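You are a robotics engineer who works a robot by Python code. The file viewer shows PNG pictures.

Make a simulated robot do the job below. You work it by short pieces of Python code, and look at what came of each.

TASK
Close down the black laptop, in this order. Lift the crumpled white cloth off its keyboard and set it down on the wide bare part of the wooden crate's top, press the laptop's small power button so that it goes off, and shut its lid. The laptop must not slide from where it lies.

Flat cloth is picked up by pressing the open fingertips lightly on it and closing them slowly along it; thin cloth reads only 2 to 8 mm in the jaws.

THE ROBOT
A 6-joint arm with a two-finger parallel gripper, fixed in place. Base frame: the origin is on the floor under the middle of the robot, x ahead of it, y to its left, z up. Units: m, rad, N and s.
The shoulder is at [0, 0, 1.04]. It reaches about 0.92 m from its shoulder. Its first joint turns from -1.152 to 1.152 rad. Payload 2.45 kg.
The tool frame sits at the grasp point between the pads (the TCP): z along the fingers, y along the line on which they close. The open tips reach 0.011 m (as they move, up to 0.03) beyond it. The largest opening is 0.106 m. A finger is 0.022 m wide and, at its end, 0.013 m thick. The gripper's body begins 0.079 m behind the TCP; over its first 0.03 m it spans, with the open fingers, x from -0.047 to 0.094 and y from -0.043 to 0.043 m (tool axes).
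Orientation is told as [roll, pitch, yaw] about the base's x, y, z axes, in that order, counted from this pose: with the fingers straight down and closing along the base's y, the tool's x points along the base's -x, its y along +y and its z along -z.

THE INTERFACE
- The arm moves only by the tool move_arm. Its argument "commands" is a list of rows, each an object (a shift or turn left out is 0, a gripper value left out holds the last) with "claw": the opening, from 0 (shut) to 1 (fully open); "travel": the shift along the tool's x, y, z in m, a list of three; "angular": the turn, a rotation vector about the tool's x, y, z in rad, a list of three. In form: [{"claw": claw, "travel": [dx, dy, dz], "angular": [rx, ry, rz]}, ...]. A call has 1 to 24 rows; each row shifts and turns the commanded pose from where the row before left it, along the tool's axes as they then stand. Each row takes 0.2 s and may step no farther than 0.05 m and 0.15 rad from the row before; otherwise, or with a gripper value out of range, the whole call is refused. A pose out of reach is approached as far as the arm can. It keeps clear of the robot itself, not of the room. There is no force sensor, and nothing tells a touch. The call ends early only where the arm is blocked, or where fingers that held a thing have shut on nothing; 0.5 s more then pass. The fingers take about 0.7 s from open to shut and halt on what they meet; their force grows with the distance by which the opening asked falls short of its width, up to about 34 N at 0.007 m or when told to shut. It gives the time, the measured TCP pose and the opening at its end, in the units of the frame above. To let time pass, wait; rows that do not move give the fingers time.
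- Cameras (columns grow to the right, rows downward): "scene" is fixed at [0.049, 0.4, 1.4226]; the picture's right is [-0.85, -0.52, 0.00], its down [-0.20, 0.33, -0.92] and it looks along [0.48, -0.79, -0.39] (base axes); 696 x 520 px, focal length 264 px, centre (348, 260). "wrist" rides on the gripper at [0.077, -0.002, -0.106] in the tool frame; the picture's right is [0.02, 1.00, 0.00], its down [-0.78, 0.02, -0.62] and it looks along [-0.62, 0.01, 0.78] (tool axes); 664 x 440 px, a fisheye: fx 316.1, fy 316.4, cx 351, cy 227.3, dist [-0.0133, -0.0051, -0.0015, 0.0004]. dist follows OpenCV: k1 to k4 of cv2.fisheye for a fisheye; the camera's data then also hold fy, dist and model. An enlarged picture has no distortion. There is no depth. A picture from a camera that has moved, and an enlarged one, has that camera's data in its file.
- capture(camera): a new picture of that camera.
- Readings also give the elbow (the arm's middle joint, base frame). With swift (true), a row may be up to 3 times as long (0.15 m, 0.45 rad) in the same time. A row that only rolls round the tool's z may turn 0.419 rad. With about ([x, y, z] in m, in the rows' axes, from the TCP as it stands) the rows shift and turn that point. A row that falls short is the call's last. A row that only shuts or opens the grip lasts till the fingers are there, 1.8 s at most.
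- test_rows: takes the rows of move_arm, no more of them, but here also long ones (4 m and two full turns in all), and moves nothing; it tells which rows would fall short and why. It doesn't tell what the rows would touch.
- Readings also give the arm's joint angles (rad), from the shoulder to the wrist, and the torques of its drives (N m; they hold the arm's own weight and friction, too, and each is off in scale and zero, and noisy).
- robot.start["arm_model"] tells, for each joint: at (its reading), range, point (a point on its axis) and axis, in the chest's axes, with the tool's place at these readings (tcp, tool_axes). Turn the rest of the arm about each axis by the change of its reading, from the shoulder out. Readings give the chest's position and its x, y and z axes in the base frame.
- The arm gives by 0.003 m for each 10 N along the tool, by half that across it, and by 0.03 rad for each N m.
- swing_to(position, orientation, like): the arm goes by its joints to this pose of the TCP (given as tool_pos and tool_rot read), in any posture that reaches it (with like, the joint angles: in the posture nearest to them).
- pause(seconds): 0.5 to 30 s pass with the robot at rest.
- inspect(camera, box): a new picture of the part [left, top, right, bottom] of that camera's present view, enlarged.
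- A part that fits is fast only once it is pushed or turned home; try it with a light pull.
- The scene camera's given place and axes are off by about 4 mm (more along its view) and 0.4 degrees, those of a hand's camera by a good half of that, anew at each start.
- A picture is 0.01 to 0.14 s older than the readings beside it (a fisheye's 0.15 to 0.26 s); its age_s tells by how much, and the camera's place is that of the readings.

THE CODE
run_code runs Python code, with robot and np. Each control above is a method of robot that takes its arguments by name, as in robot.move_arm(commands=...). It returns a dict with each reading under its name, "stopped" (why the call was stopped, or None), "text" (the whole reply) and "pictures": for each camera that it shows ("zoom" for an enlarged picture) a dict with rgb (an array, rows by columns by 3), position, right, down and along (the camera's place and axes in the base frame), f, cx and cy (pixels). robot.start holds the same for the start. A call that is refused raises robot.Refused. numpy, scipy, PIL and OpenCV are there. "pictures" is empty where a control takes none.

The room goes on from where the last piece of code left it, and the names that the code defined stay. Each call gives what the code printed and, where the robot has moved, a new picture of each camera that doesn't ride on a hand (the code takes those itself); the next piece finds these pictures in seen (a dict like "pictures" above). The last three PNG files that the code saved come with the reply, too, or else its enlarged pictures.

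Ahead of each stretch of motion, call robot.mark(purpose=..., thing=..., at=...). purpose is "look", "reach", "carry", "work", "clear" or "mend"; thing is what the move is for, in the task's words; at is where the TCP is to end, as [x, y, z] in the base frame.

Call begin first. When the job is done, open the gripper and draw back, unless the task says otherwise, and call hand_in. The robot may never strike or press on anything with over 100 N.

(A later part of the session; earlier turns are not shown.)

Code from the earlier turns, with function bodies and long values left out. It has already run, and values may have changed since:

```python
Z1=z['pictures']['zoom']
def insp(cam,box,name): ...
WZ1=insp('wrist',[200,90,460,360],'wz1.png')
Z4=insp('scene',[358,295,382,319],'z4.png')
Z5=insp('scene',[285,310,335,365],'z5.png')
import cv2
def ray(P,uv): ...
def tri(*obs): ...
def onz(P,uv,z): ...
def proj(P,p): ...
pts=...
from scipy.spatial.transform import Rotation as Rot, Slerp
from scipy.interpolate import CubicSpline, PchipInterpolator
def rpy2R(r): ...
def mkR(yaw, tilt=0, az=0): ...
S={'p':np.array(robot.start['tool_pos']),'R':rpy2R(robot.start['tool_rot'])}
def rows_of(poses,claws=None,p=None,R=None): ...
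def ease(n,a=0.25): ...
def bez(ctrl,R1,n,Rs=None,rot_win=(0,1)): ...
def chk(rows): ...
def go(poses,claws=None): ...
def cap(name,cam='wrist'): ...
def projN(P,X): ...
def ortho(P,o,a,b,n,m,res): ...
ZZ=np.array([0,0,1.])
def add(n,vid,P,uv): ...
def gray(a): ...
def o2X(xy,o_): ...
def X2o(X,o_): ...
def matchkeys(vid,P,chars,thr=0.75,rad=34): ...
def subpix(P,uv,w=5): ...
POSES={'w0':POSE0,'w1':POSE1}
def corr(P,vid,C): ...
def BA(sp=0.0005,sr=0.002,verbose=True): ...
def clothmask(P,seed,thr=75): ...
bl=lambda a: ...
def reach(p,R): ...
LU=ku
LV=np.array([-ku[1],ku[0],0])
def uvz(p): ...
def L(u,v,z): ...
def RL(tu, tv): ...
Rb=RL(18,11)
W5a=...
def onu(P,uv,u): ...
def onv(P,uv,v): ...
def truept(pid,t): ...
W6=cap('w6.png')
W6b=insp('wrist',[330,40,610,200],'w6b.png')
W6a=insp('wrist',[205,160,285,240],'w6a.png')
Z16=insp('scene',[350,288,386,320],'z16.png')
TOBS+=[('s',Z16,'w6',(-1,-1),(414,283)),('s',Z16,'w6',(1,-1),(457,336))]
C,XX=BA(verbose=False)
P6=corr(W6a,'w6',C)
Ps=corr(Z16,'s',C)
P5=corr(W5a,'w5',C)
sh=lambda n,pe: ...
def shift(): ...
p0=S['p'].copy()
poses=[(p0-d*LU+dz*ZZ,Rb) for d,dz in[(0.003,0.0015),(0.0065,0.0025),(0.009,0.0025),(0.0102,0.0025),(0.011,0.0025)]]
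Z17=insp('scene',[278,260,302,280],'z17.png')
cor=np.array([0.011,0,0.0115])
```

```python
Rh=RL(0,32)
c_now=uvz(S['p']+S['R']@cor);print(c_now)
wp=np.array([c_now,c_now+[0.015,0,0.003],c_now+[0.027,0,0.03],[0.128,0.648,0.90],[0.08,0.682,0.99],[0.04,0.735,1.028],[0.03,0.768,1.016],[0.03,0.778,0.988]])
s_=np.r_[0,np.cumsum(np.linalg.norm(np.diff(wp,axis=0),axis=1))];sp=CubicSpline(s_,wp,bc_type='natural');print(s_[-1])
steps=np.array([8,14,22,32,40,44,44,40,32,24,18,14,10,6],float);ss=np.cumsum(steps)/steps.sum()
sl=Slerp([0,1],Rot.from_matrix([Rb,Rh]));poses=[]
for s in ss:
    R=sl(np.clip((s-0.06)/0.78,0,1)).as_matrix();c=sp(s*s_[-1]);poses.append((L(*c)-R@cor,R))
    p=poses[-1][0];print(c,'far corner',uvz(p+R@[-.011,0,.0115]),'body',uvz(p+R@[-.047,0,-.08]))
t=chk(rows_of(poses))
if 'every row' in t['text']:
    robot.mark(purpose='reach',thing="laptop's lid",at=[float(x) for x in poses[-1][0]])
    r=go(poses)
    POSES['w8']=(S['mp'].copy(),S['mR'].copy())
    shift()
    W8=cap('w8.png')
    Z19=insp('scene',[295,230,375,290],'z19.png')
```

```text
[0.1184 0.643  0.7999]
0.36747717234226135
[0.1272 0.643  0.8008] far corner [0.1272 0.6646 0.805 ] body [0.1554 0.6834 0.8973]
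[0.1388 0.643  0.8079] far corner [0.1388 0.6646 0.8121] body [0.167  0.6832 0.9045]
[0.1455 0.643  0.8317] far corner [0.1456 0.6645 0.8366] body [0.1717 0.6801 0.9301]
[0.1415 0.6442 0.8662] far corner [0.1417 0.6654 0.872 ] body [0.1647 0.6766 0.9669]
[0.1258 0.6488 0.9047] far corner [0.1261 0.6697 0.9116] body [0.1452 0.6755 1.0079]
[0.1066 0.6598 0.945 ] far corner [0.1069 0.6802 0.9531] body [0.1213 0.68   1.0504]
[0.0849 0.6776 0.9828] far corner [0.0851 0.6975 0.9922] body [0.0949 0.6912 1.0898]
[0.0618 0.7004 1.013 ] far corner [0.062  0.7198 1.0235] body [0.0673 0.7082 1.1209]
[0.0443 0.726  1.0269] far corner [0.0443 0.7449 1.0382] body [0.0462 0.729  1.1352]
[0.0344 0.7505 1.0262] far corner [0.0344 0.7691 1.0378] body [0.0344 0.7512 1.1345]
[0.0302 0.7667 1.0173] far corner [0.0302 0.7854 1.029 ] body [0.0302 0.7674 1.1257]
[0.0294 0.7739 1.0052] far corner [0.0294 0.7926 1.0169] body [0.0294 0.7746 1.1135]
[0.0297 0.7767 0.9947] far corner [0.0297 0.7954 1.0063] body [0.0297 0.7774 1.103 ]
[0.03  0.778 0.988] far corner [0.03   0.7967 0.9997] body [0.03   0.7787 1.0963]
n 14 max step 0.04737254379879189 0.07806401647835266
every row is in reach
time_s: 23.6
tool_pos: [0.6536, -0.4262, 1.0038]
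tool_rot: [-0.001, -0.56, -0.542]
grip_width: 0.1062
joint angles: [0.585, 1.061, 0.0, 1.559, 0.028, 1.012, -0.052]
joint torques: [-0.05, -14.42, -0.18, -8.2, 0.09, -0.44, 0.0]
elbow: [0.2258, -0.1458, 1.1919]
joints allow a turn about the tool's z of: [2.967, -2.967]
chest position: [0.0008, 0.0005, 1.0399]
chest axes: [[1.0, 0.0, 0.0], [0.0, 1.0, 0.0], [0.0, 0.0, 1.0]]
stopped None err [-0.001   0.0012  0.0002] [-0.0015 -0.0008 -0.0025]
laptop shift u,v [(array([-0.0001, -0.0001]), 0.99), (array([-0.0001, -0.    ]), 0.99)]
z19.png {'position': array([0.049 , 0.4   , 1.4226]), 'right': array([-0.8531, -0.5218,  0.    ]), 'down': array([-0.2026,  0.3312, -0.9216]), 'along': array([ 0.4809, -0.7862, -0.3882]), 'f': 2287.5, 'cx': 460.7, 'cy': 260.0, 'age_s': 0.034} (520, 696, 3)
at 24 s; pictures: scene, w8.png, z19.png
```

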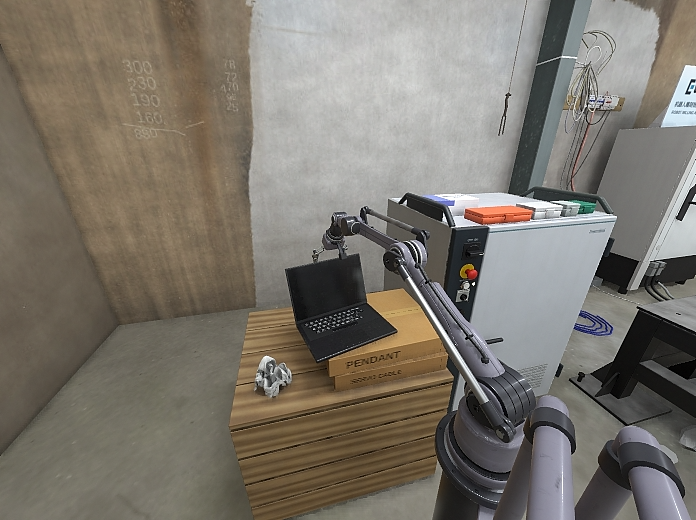

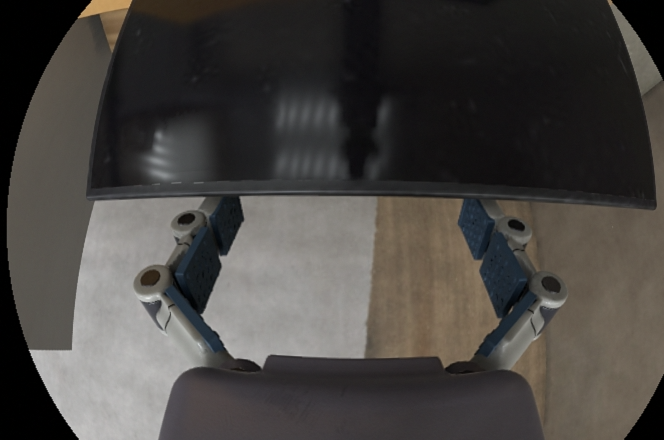

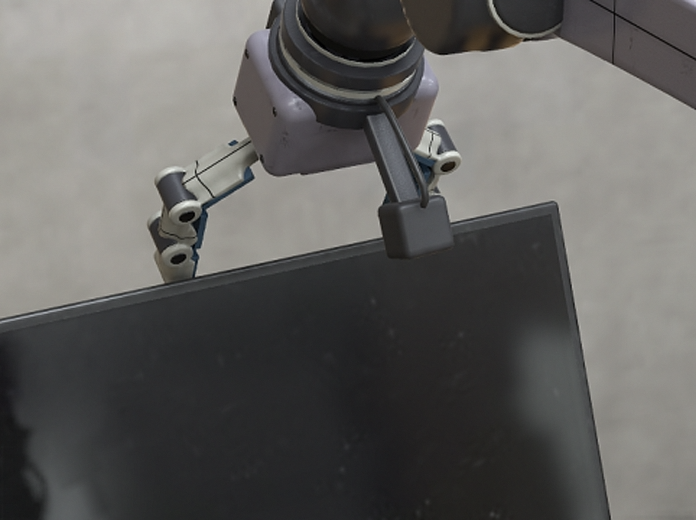

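```python
P8=corr(W8,'w8',C);p8,R8=POSES['w8']
for uv,P,uv2 in [((86,201),Z19,(556,201)),((657,209),Z17,(268,243))]:
    p,e=tri((P8,uv),(corr(P,'s',C),uv2));print(uvz(p),e,'tool',R8.T@(p-p8))
Hh=np.array([0.687,0.794]);Lr=0.219;th=0.0055;s0=0.018
def tilt_of(a): return np.interp(a,[0,68,109],[12,12,32])
def lidpose(a,off=0):
    t_=tilt_of(a);R=RL(0,t_);A_=np.radians(a);tt=np.radians(t_)
    e=np.array([-np.cos(A_),np.sin(A_)]);n=np.array([np.sin(A_),np.cos(A_)]);d=np.array([np.sin(tt),-np.cos(tt)])
    E=Hh+Lr*e+(th+off)*n
    c=E+s0*d if a>90-t_ else E-s0*e
    return L(0.03,*c)-R@cor,R
angs=[108.8,106,102,97,91,84.5,78,71.5,65,58.5,52,45.5,39,32.5,26,20.5,16,13,11.5]
poses=[lidpose(a) for a in angs]
for a,(p,R) in zip(angs,poses): print(a,uvz(p+R@cor))
t=chk(rows_of(poses))
```

```text
[0.1693 0.7617 1.0022] [0.0001, 0.0001] tool [ 0.0159 -0.1399 -0.0079]
[-0.1572  0.7589  1.0013] [0.0006, 0.0006] tool [ 0.0193  0.1866 -0.0094]
108.8 [0.03   0.7723 0.9843]
106 [0.03   0.7618 0.9875]
102 [0.03   0.7465 0.9913]
97 [0.03   0.7271 0.9945]
91 [0.03   0.7034 0.9963]
84.5 [0.03   0.6777 0.9956]
78 [0.03   0.6521 0.9921]
71.5 [0.03   0.6284 0.9864]
65 [0.03   0.607  0.9785]
58.5 [0.03   0.5867 0.9683]
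52 [0.03   0.5676 0.9558]
45.5 [0.03   0.55   0.9412]
39 [0.03   0.5343 0.9248]
32.5 [0.03   0.5204 0.9066]
26 [0.03   0.5088 0.8871]
20.5 [0.03   0.5007 0.8695]
16 [0.03   0.4953 0.8547]
13 [0.03   0.4924 0.8446]
11.5 [0.03   0.4911 0.8395]
n 19 max step 0.02508328125712941 0.05533970799006411
every row is in reach
at 24 s; pictures: scene
```

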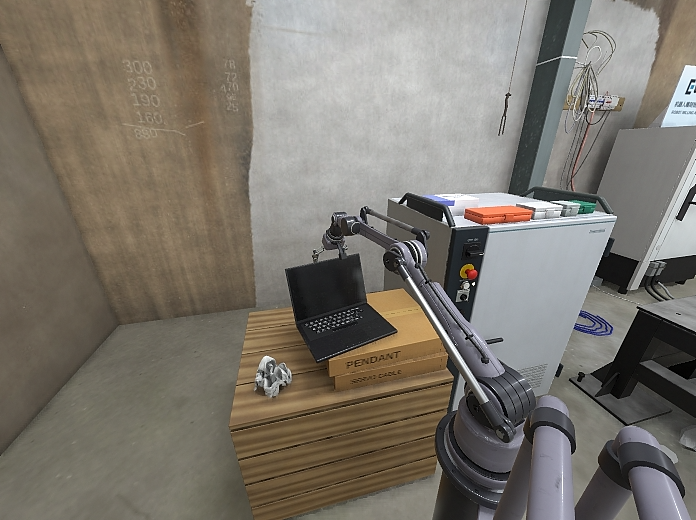

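```python
def shiftv():
    z=robot.inspect(camera='scene',box=[285,310,335,365])['pictures']['zoom'];x,y=500,130
    t=gray(Z5['rgb'])[y-45:y+45,x-55:x+55];B=gray(z['rgb'])[y-75:y+75,x-85:x+85]
    M=cv2.matchTemplate(B,t,cv2.TM_CCOEFF_NORMED);_,mx,_,(i,j)=cv2.minMaxLoc(M);return np.hypot(i-30,j-30),mx
robot.mark(purpose='work',thing="laptop's lid",at=[float(x) for x in lidpose(0)[0]])
r=go([lidpose(a) for a in (109,107.3,105.3)])
sv=shiftv();print(sv)
if sv[0]<2.1 and sv[1]>0.85:
    r=go([lidpose(a) for a in (103.5,100.5,96,90.5,84.5,78,71.5,65,58.5,52,45.5,39,32.5,26,20.5,16,12.5,10)])
POSES['w9']=(S['mp'].copy(),S['mR'].copy())
W9=cap('w9.png')
Z20=insp('scene',[285,290,405,370],'z20.png')
```

```text
time_s: 24.6
tool_pos: [0.64, -0.4188, 1.0053]
tool_rot: [-0.002, -0.529, -0.537]
grip_width: 0.1062
joint angles: [0.588, 1.002, 0.0, 1.593, 0.028, 1.044, -0.059]
joint torques: [1.3, -13.32, -0.09, -6.32, -0.06, 0.95, 0.16]
elbow: [0.2182, -0.1455, 1.2097]
joints allow a turn about the tool's z of: [2.967, -2.967]
chest position: [0.0008, 0.0005, 1.0399]
chest axes: [[1.0, 0.0, 0.0], [0.0, 1.0, 0.0], [0.0, 0.0, 1.0]]
stopped None err [ 0.0011 -0.0008  0.0016] [-0.0025 -0.0008  0.002 ]
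(np.float64(1.0), 0.9745758175849915)
time_s: 28.6
tool_pos: [0.4116, -0.282, 0.8479]
tool_rot: [-0.003, -0.214, -0.536]
grip_width: 0.1062
joint angles: [0.607, 0.599, 0.0, 2.487, 0.012, 1.358, -0.072]
joint torques: [-0.43, -9.65, -0.19, -5.38, 0.0, -0.02, 0.05]
elbow: [0.1452, -0.0989, 1.2975]
joints allow a turn about the tool's z of: [2.967, -2.793]
chest position: [0.0008, 0.0005, 1.0399]
chest axes: [[1.0, 0.0, 0.0], [0.0, 1.0, 0.0], [0.0, 0.0, 1.0]]
stopped None err [-0.0004 -0.      0.    ] [-0.0049 -0.0024  0.0034]
z20.png {'position': array([0.049 , 0.4   , 1.4226]), 'right': array([-0.8531, -0.5218,  0.    ]), 'down': array([-0.2026,  0.3312, -0.9216]), 'along': array([ 0.4809, -0.7862, -0.3882]), 'f': 1530.9, 'cx': 365.4, 'cy': -146.0, 'age_s': 0.041} (520, 696, 3)
at 29 s; pictures: scene, w9.png, z20.png
```

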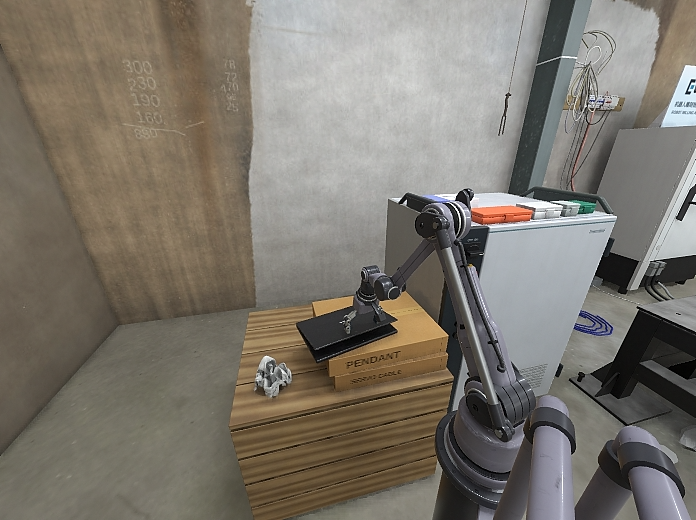

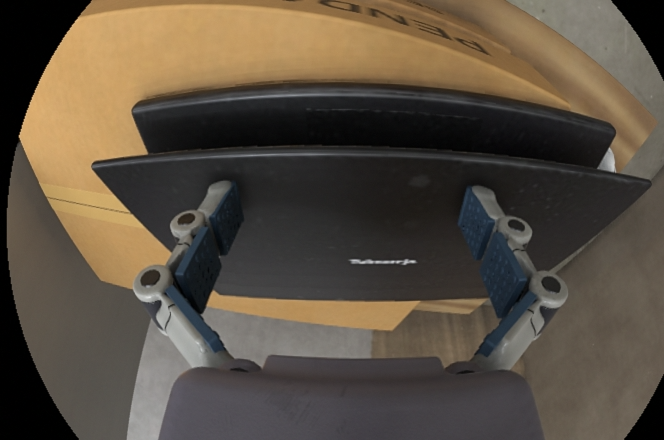

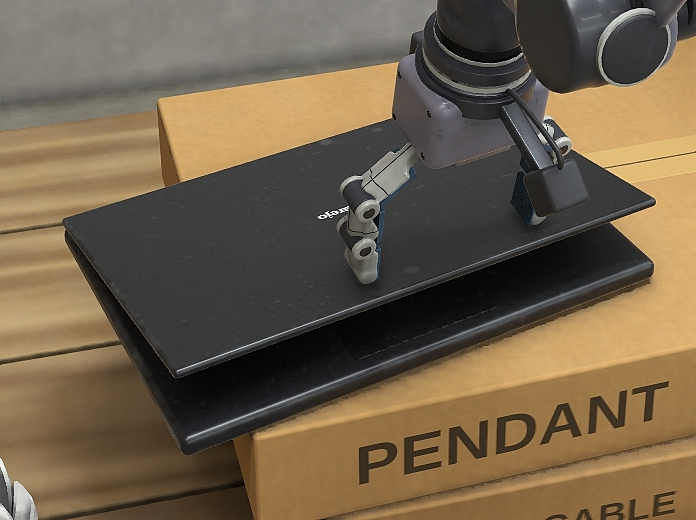

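```python
Z21=insp('scene',[303,342,335,366],'z21.png')
Z22=insp('scene',[378,314,410,338],'z22.png')
```

```text
z21.png {'position': array([0.049 , 0.4   , 1.4226]), 'right': array([-0.8531, -0.5218,  0.    ]), 'down': array([-0.2026,  0.3312, -0.9216]), 'along': array([ 0.4809, -0.7862, -0.3882]), 'f': 4223.1, 'cx': 812.0, 'cy': -1244.0, 'age_s': 0.041} (520, 696, 3)
z22.png {'position': array([0.049 , 0.4   , 1.4226]), 'right': array([-0.8531, -0.5218,  0.    ]), 'down': array([-0.2026,  0.3312, -0.9216]), 'along': array([ 0.4809, -0.7862, -0.3882]), 'f': 4223.1, 'cx': -388.0, 'cy': -796.0, 'age_s': 0.041} (520, 696, 3)
at 29 s; pictures: z21.png, z22.png
```

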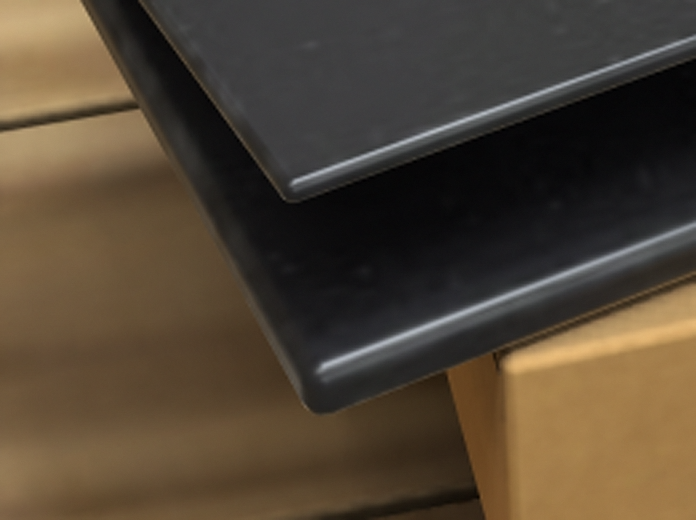

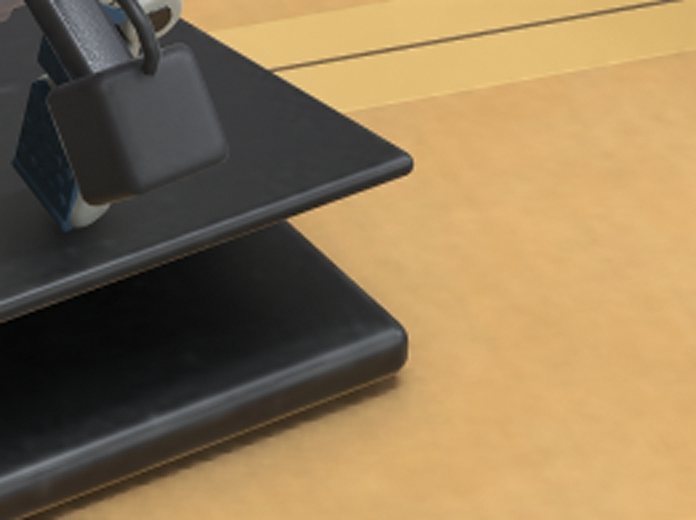

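```python
Pl=corr(Z21,'s',C);Pr=corr(Z22,'s',C)
for n,uv in [('lid bottom',(293,203)),('lid hl',(293,183)),('base hl',(321,370)),('base bottom',(321,414))]: print(n,onu(Pl,uv,-0.1535))
for n,uv in [('lid top',(411,154)),('lid bottom',(411,173)),('base top',(404,326)),('base bottom',(404,369))]: print(n,onu(Pr,uv,0.170))
P9=corr(W9,'w9',C)
sh('lidL',tri((Pl,(291,193)),(P9,(650,182))));sh('lidR',tri((Pr,(413,163)),(P9,(92,164))))
sh('baseL',tri((Pl,(318,368)),(P9,(616,130))));sh('baseR',tri((Pr,(407,332)),(P9,(132,106))))
```

```text
lid bottom [-0.1535  0.4786  0.8273]
lid hl [-0.1535  0.4777  0.8332]
base hl [-0.1535  0.4688  0.7921]
base bottom [-0.1535  0.4708  0.7787]
lid top [0.17   0.4728 0.8391]
lid bottom [0.17   0.4723 0.8342]
base top [0.17   0.4706 0.7919]
base bottom [0.17   0.4694 0.7802]
lidL [-0.1559  0.4712  0.8358] [0.0008, 0.0008]
lidR [0.1695 0.4713 0.8367] [0.0009, 0.0009]
baseL [-0.1533  0.4672  0.7907] [0.0028, 0.0028]
baseR [0.1616 0.4614 0.7972] [0.0024, 0.0024]
at 29 s; pictures: none, as the robot has not moved
```

```python
poses=[lidpose(a) for a in (8.5,6,3.5,1.6,0.4,-0.35)]
robot.mark(purpose='work',thing="laptop's lid",at=[float(x) for x in poses[-1][0]])
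r=go(poses)
Z23=insp('scene',[303,342,335,366],'z23.png')
Z24=insp('scene',[378,314,410,338],'z24.png')
W10=insp('wrist',[190,120,330,220],'w10.png')
```

```text
time_s: 30.1
tool_pos: [0.4074, -0.2803, 0.8129]
tool_rot: [-0.003, -0.214, -0.536]
grip_width: 0.1062
joint angles: [0.606, 0.691, 0.0, 2.602, 0.01, 1.358, -0.07]
joint torques: [-0.44, -9.78, -0.1, -4.66, 0.03, -0.14, 0.04]
elbow: [0.1669, -0.1142, 1.2823]
joints allow a turn about the tool's z of: [2.967, -2.793]
chest position: [0.0008, 0.0005, 1.0399]
chest axes: [[1.0, 0.0, 0.0], [0.0, 1.0, 0.0], [0.0, 0.0, 1.0]]
stopped None err [-0.0012 -0.0004  0.0011] [-0.0049 -0.0024  0.0034]
z23.png {'position': array([0.049 , 0.4   , 1.4226]), 'right': array([-0.8531, -0.5218,  0.    ]), 'down': array([-0.2026,  0.3312, -0.9216]), 'along': array([ 0.4809, -0.7862, -0.3882]), 'f': 4223.1, 'cx': 812.0, 'cy': -1244.0, 'age_s': 0.014} (520, 696, 3)
z24.png {'position': array([0.049 , 0.4   , 1.4226]), 'right': array([-0.8531, -0.5218,  0.    ]), 'down': array([-0.2026,  0.3312, -0.9216]), 'along': array([ 0.4809, -0.7862, -0.3882]), 'f': 4223.1, 'cx': -388.0, 'cy': -796.0, 'age_s': 0.014} (520, 696, 3)
w10.png {'position': array([ 0.3234, -0.2313,  0.8992]), 'right': array([ 0.4942,  0.8693, -0.0076]), 'down': array([ 0.5551, -0.3088,  0.7723]), 'along': array([ 0.669 , -0.3859, -0.6351]), 'f': 1272.5, 'cx': 748.6, 'cy': 595.9, 'age_s': 0.224} (664, 664, 3)
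at 30 s; pictures: scene, z23.png, z24.png, w10.png
```

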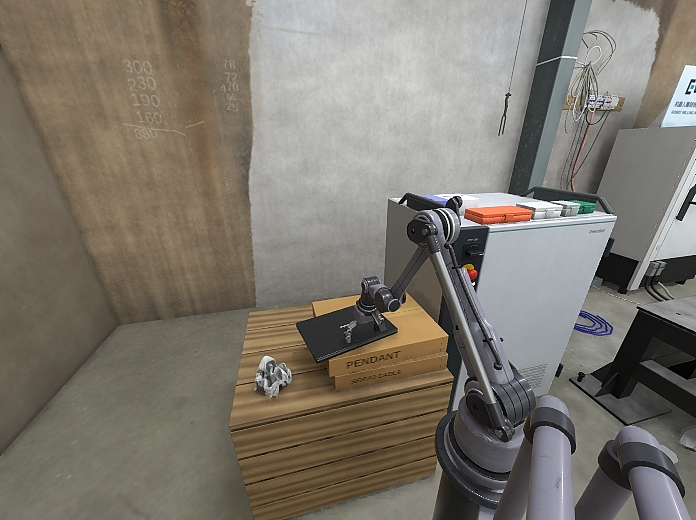

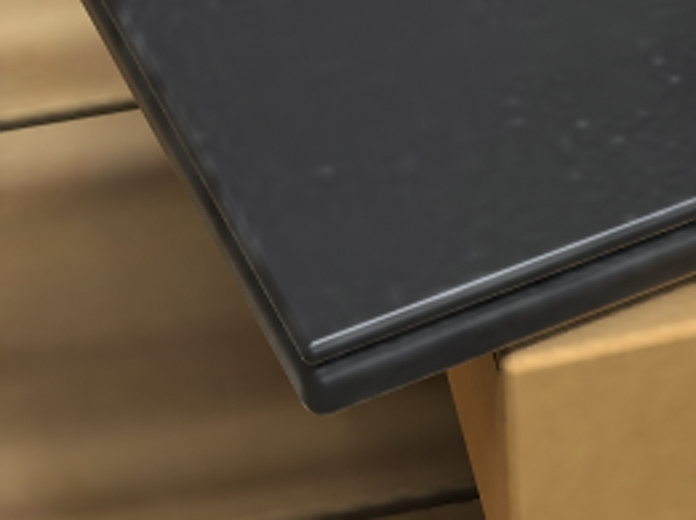

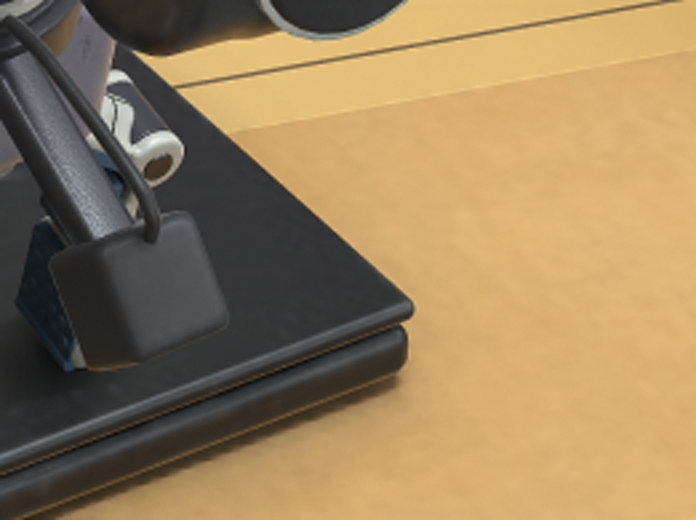

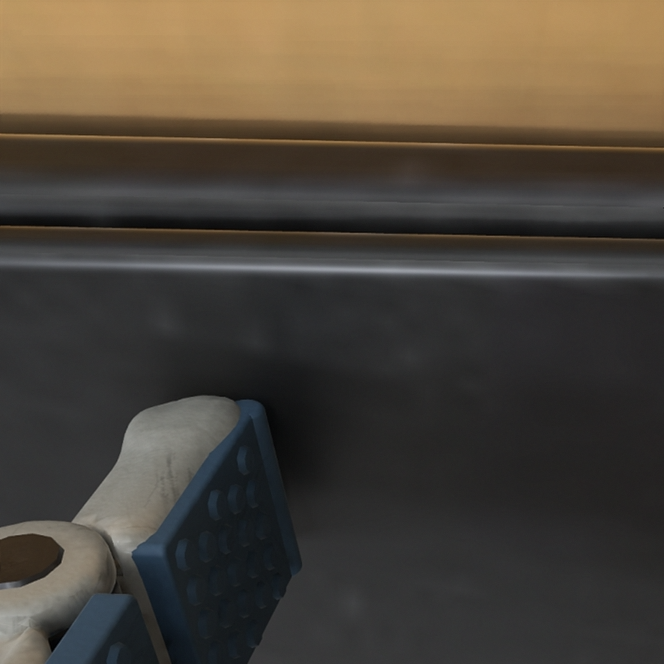

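```python
p0=S['p'].copy()
poses=[(p0-[0,0,d],S['R']) for d in (0.0018,0.0032)]
robot.mark(purpose='work',thing="laptop's lid",at=[float(x) for x in poses[-1][0]])
r=go(poses)
Z25=insp('scene',[303,342,335,366],'z25.png')
Z26=insp('scene',[378,314,410,338],'z26.png')
W11=insp('wrist',[190,120,330,220],'w11.png')
```

```text
time_s: 30.7
tool_pos: [0.4079, -0.2792, 0.8105]
tool_rot: [-0.007, -0.212, -0.537]
grip_width: 0.1062
joint angles: [0.606, 0.696, 0.0, 2.606, 0.007, 1.36, -0.068]
joint torques: [-0.75, -9.01, -0.17, -3.95, 0.09, 0.04, 0.07]
elbow: [0.1672, -0.1151, 1.2782]
joints allow a turn about the tool's z of: [2.967, -2.793]
chest position: [0.0008, 0.0005, 1.0399]
chest axes: [[1.0, 0.0, 0.0], [0.0, 1.0, 0.0], [0.0, 0.0, 1.0]]
stopped None err [-0.0007  0.0007  0.0019] [-0.0072  0.0013  0.0016]
z25.png {'position': array([0.0489, 0.4001, 1.4226]), 'right': array([-0.8531, -0.5218,  0.    ]), 'down': array([-0.2025,  0.3312, -0.9216]), 'along': array([ 0.4809, -0.7862, -0.3882]), 'f': 4223.1, 'cx': 812.0, 'cy': -1244.0, 'age_s': 0.017} (520, 696, 3)
z26.png {'position': array([0.0489, 0.4001, 1.4226]), 'right': array([-0.8531, -0.5218,  0.    ]), 'down': array([-0.2025,  0.3312, -0.9216]), 'along': array([ 0.4809, -0.7862, -0.3882]), 'f': 4223.1, 'cx': -388.0, 'cy': -796.0, 'age_s': 0.017} (520, 696, 3)
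w11.png {'position': array([ 0.324 , -0.2316,  0.8971]), 'right': array([ 0.4955,  0.8685, -0.0124]), 'down': array([ 0.5572, -0.3068,  0.7716]), 'along': array([ 0.6663, -0.3892, -0.636 ]), 'f': 1272.5, 'cx': 748.6, 'cy': 595.9, 'age_s': 0.227} (664, 664, 3)
at 31 s; pictures: scene, z25.png, z26.png, w11.png
```

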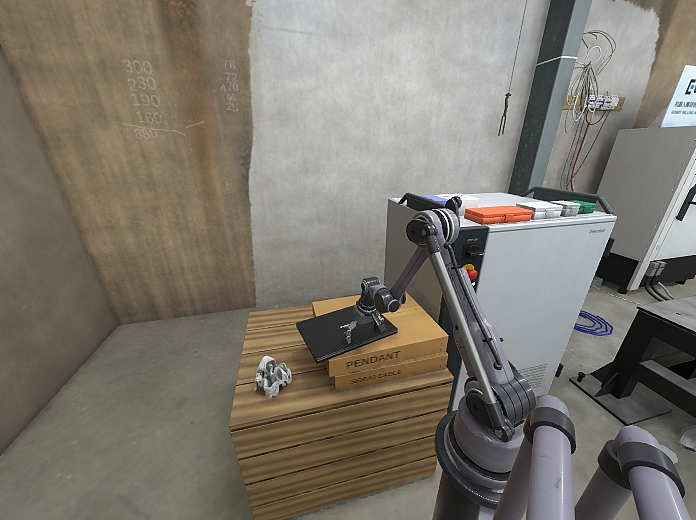

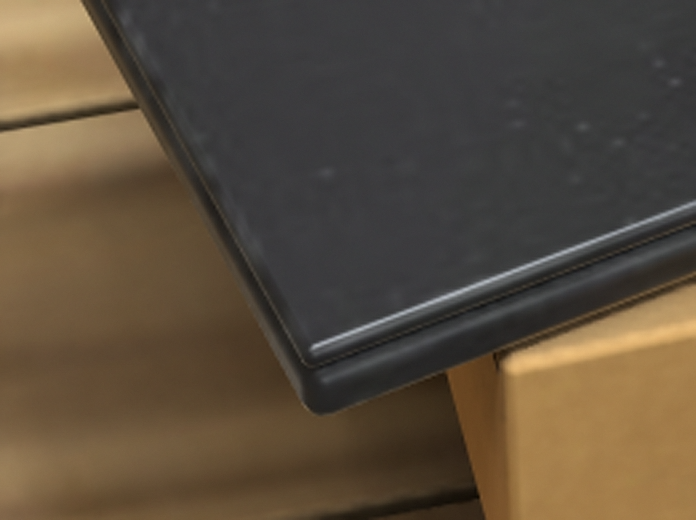

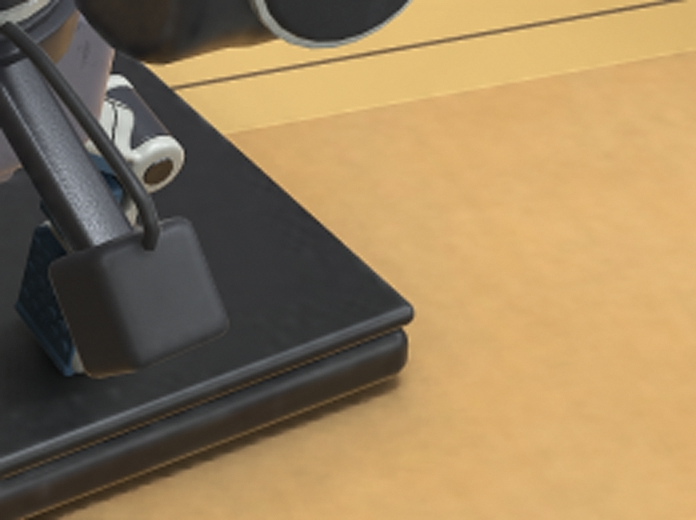

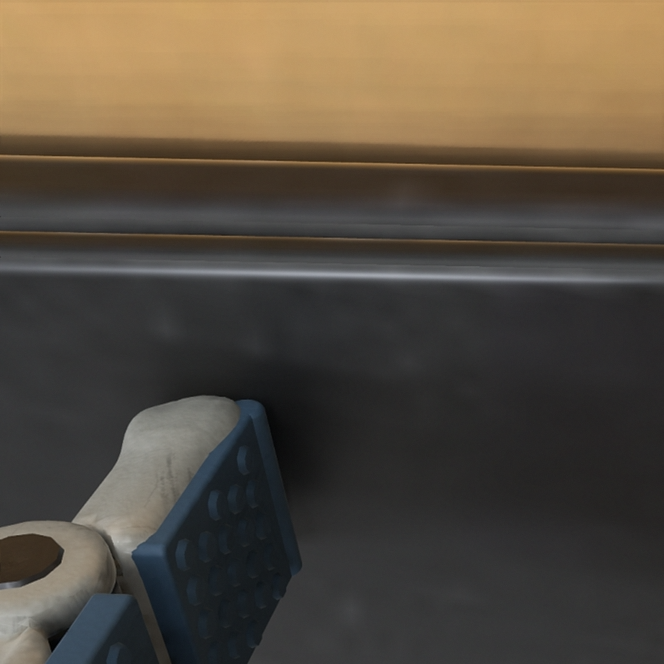

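```python
p0=S['p'].copy();end=p0+[0,0,0.19]-0.06*LV
robot.mark(purpose='clear',thing="laptop's lid",at=[float(x) for x in end])
r=go(bez([p0,p0+[0,0,0.1],end],S['R'],7))
Z27=insp('scene',[285,290,405,370],'z27.png')
Z28=insp('scene',[378,314,410,338],'z28.png')
Z29=insp('scene',[210,230,480,450],'z29.png')
```

```text
time_s: 32.6
tool_pos: [0.3552, -0.2495, 0.9984]
tool_rot: [-0.003, -0.214, -0.538]
grip_width: 0.1062
joint angles: [0.62, 0.098, 0.0, 2.042, 0.016, 1.36, -0.084]
joint torques: [-0.57, -7.09, -0.19, -7.09, -0.09, -0.1, 0.06]
elbow: [0.0233, -0.0163, 1.3518]
joints allow a turn about the tool's z of: [2.967, -2.793]
chest position: [0.0008, 0.0005, 1.0399]
chest axes: [[1.0, 0.0, 0.0], [0.0, 1.0, 0.0], [0.0, 0.0, 1.0]]
stopped None err [-0.0019 -0.0004 -0.0002] [-0.0049 -0.0024  0.0014]
z27.png {'position': array([0.0489, 0.4001, 1.4226]), 'right': array([-0.8531, -0.5218,  0.    ]), 'down': array([-0.2026,  0.3312, -0.9216]), 'along': array([ 0.4809, -0.7862, -0.3882]), 'f': 1530.9, 'cx': 365.4, 'cy': -146.0, 'age_s': 0.042} (520, 696, 3)
z28.png {'position': array([0.0489, 0.4001, 1.4226]), 'right': array([-0.8531, -0.5218,  0.    ]), 'down': array([-0.2026,  0.3312, -0.9216]), 'along': array([ 0.4809, -0.7862, -0.3882]), 'f': 4223.1, 'cx': -388.0, 'cy': -796.0, 'age_s': 0.042} (520, 696, 3)
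z29.png {'position': array([0.0489, 0.4001, 1.4226]), 'right': array([-0.8531, -0.5218,  0.    ]), 'down': array([-0.2026,  0.3312, -0.9216]), 'along': array([ 0.4809, -0.7862, -0.3882]), 'f': 623.9, 'cx': 355.1, 'cy': 70.9, 'age_s': 0.042} (520, 696, 3)
at 33 s; pictures: scene, z27.png, z28.png, z29.png
```

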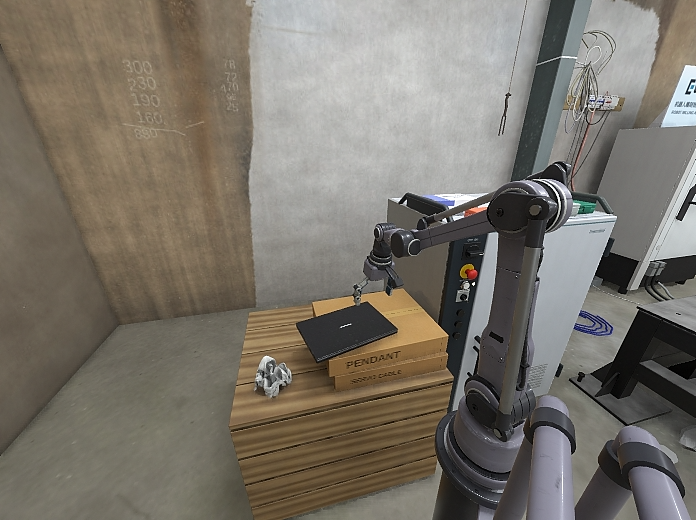

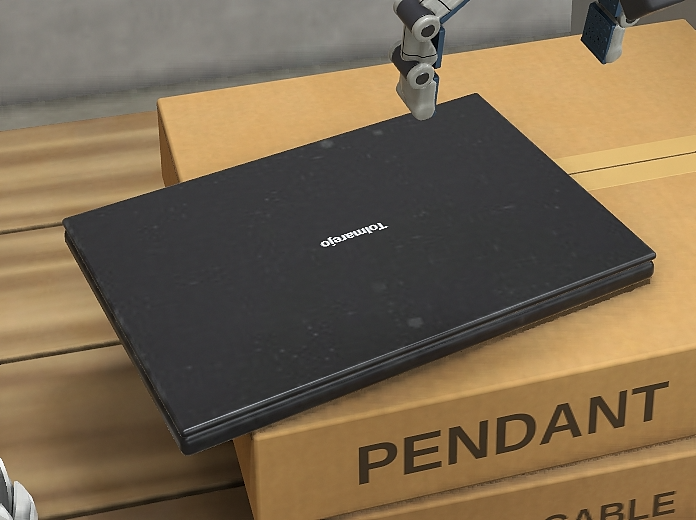

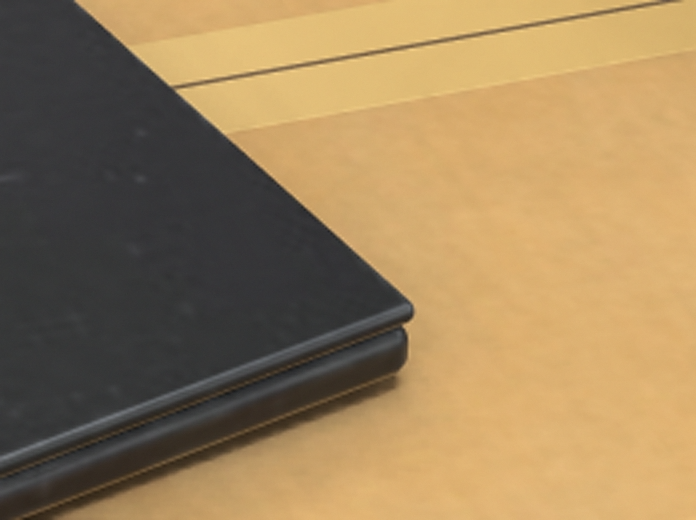

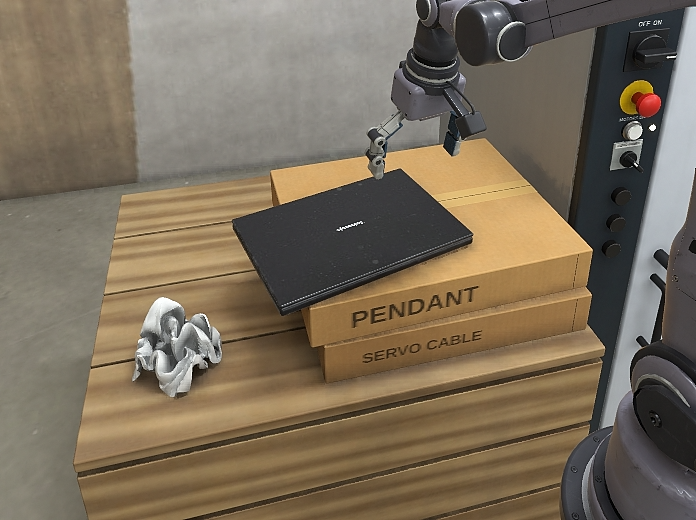

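Request:
hand_in()

```text
Handed in.
```

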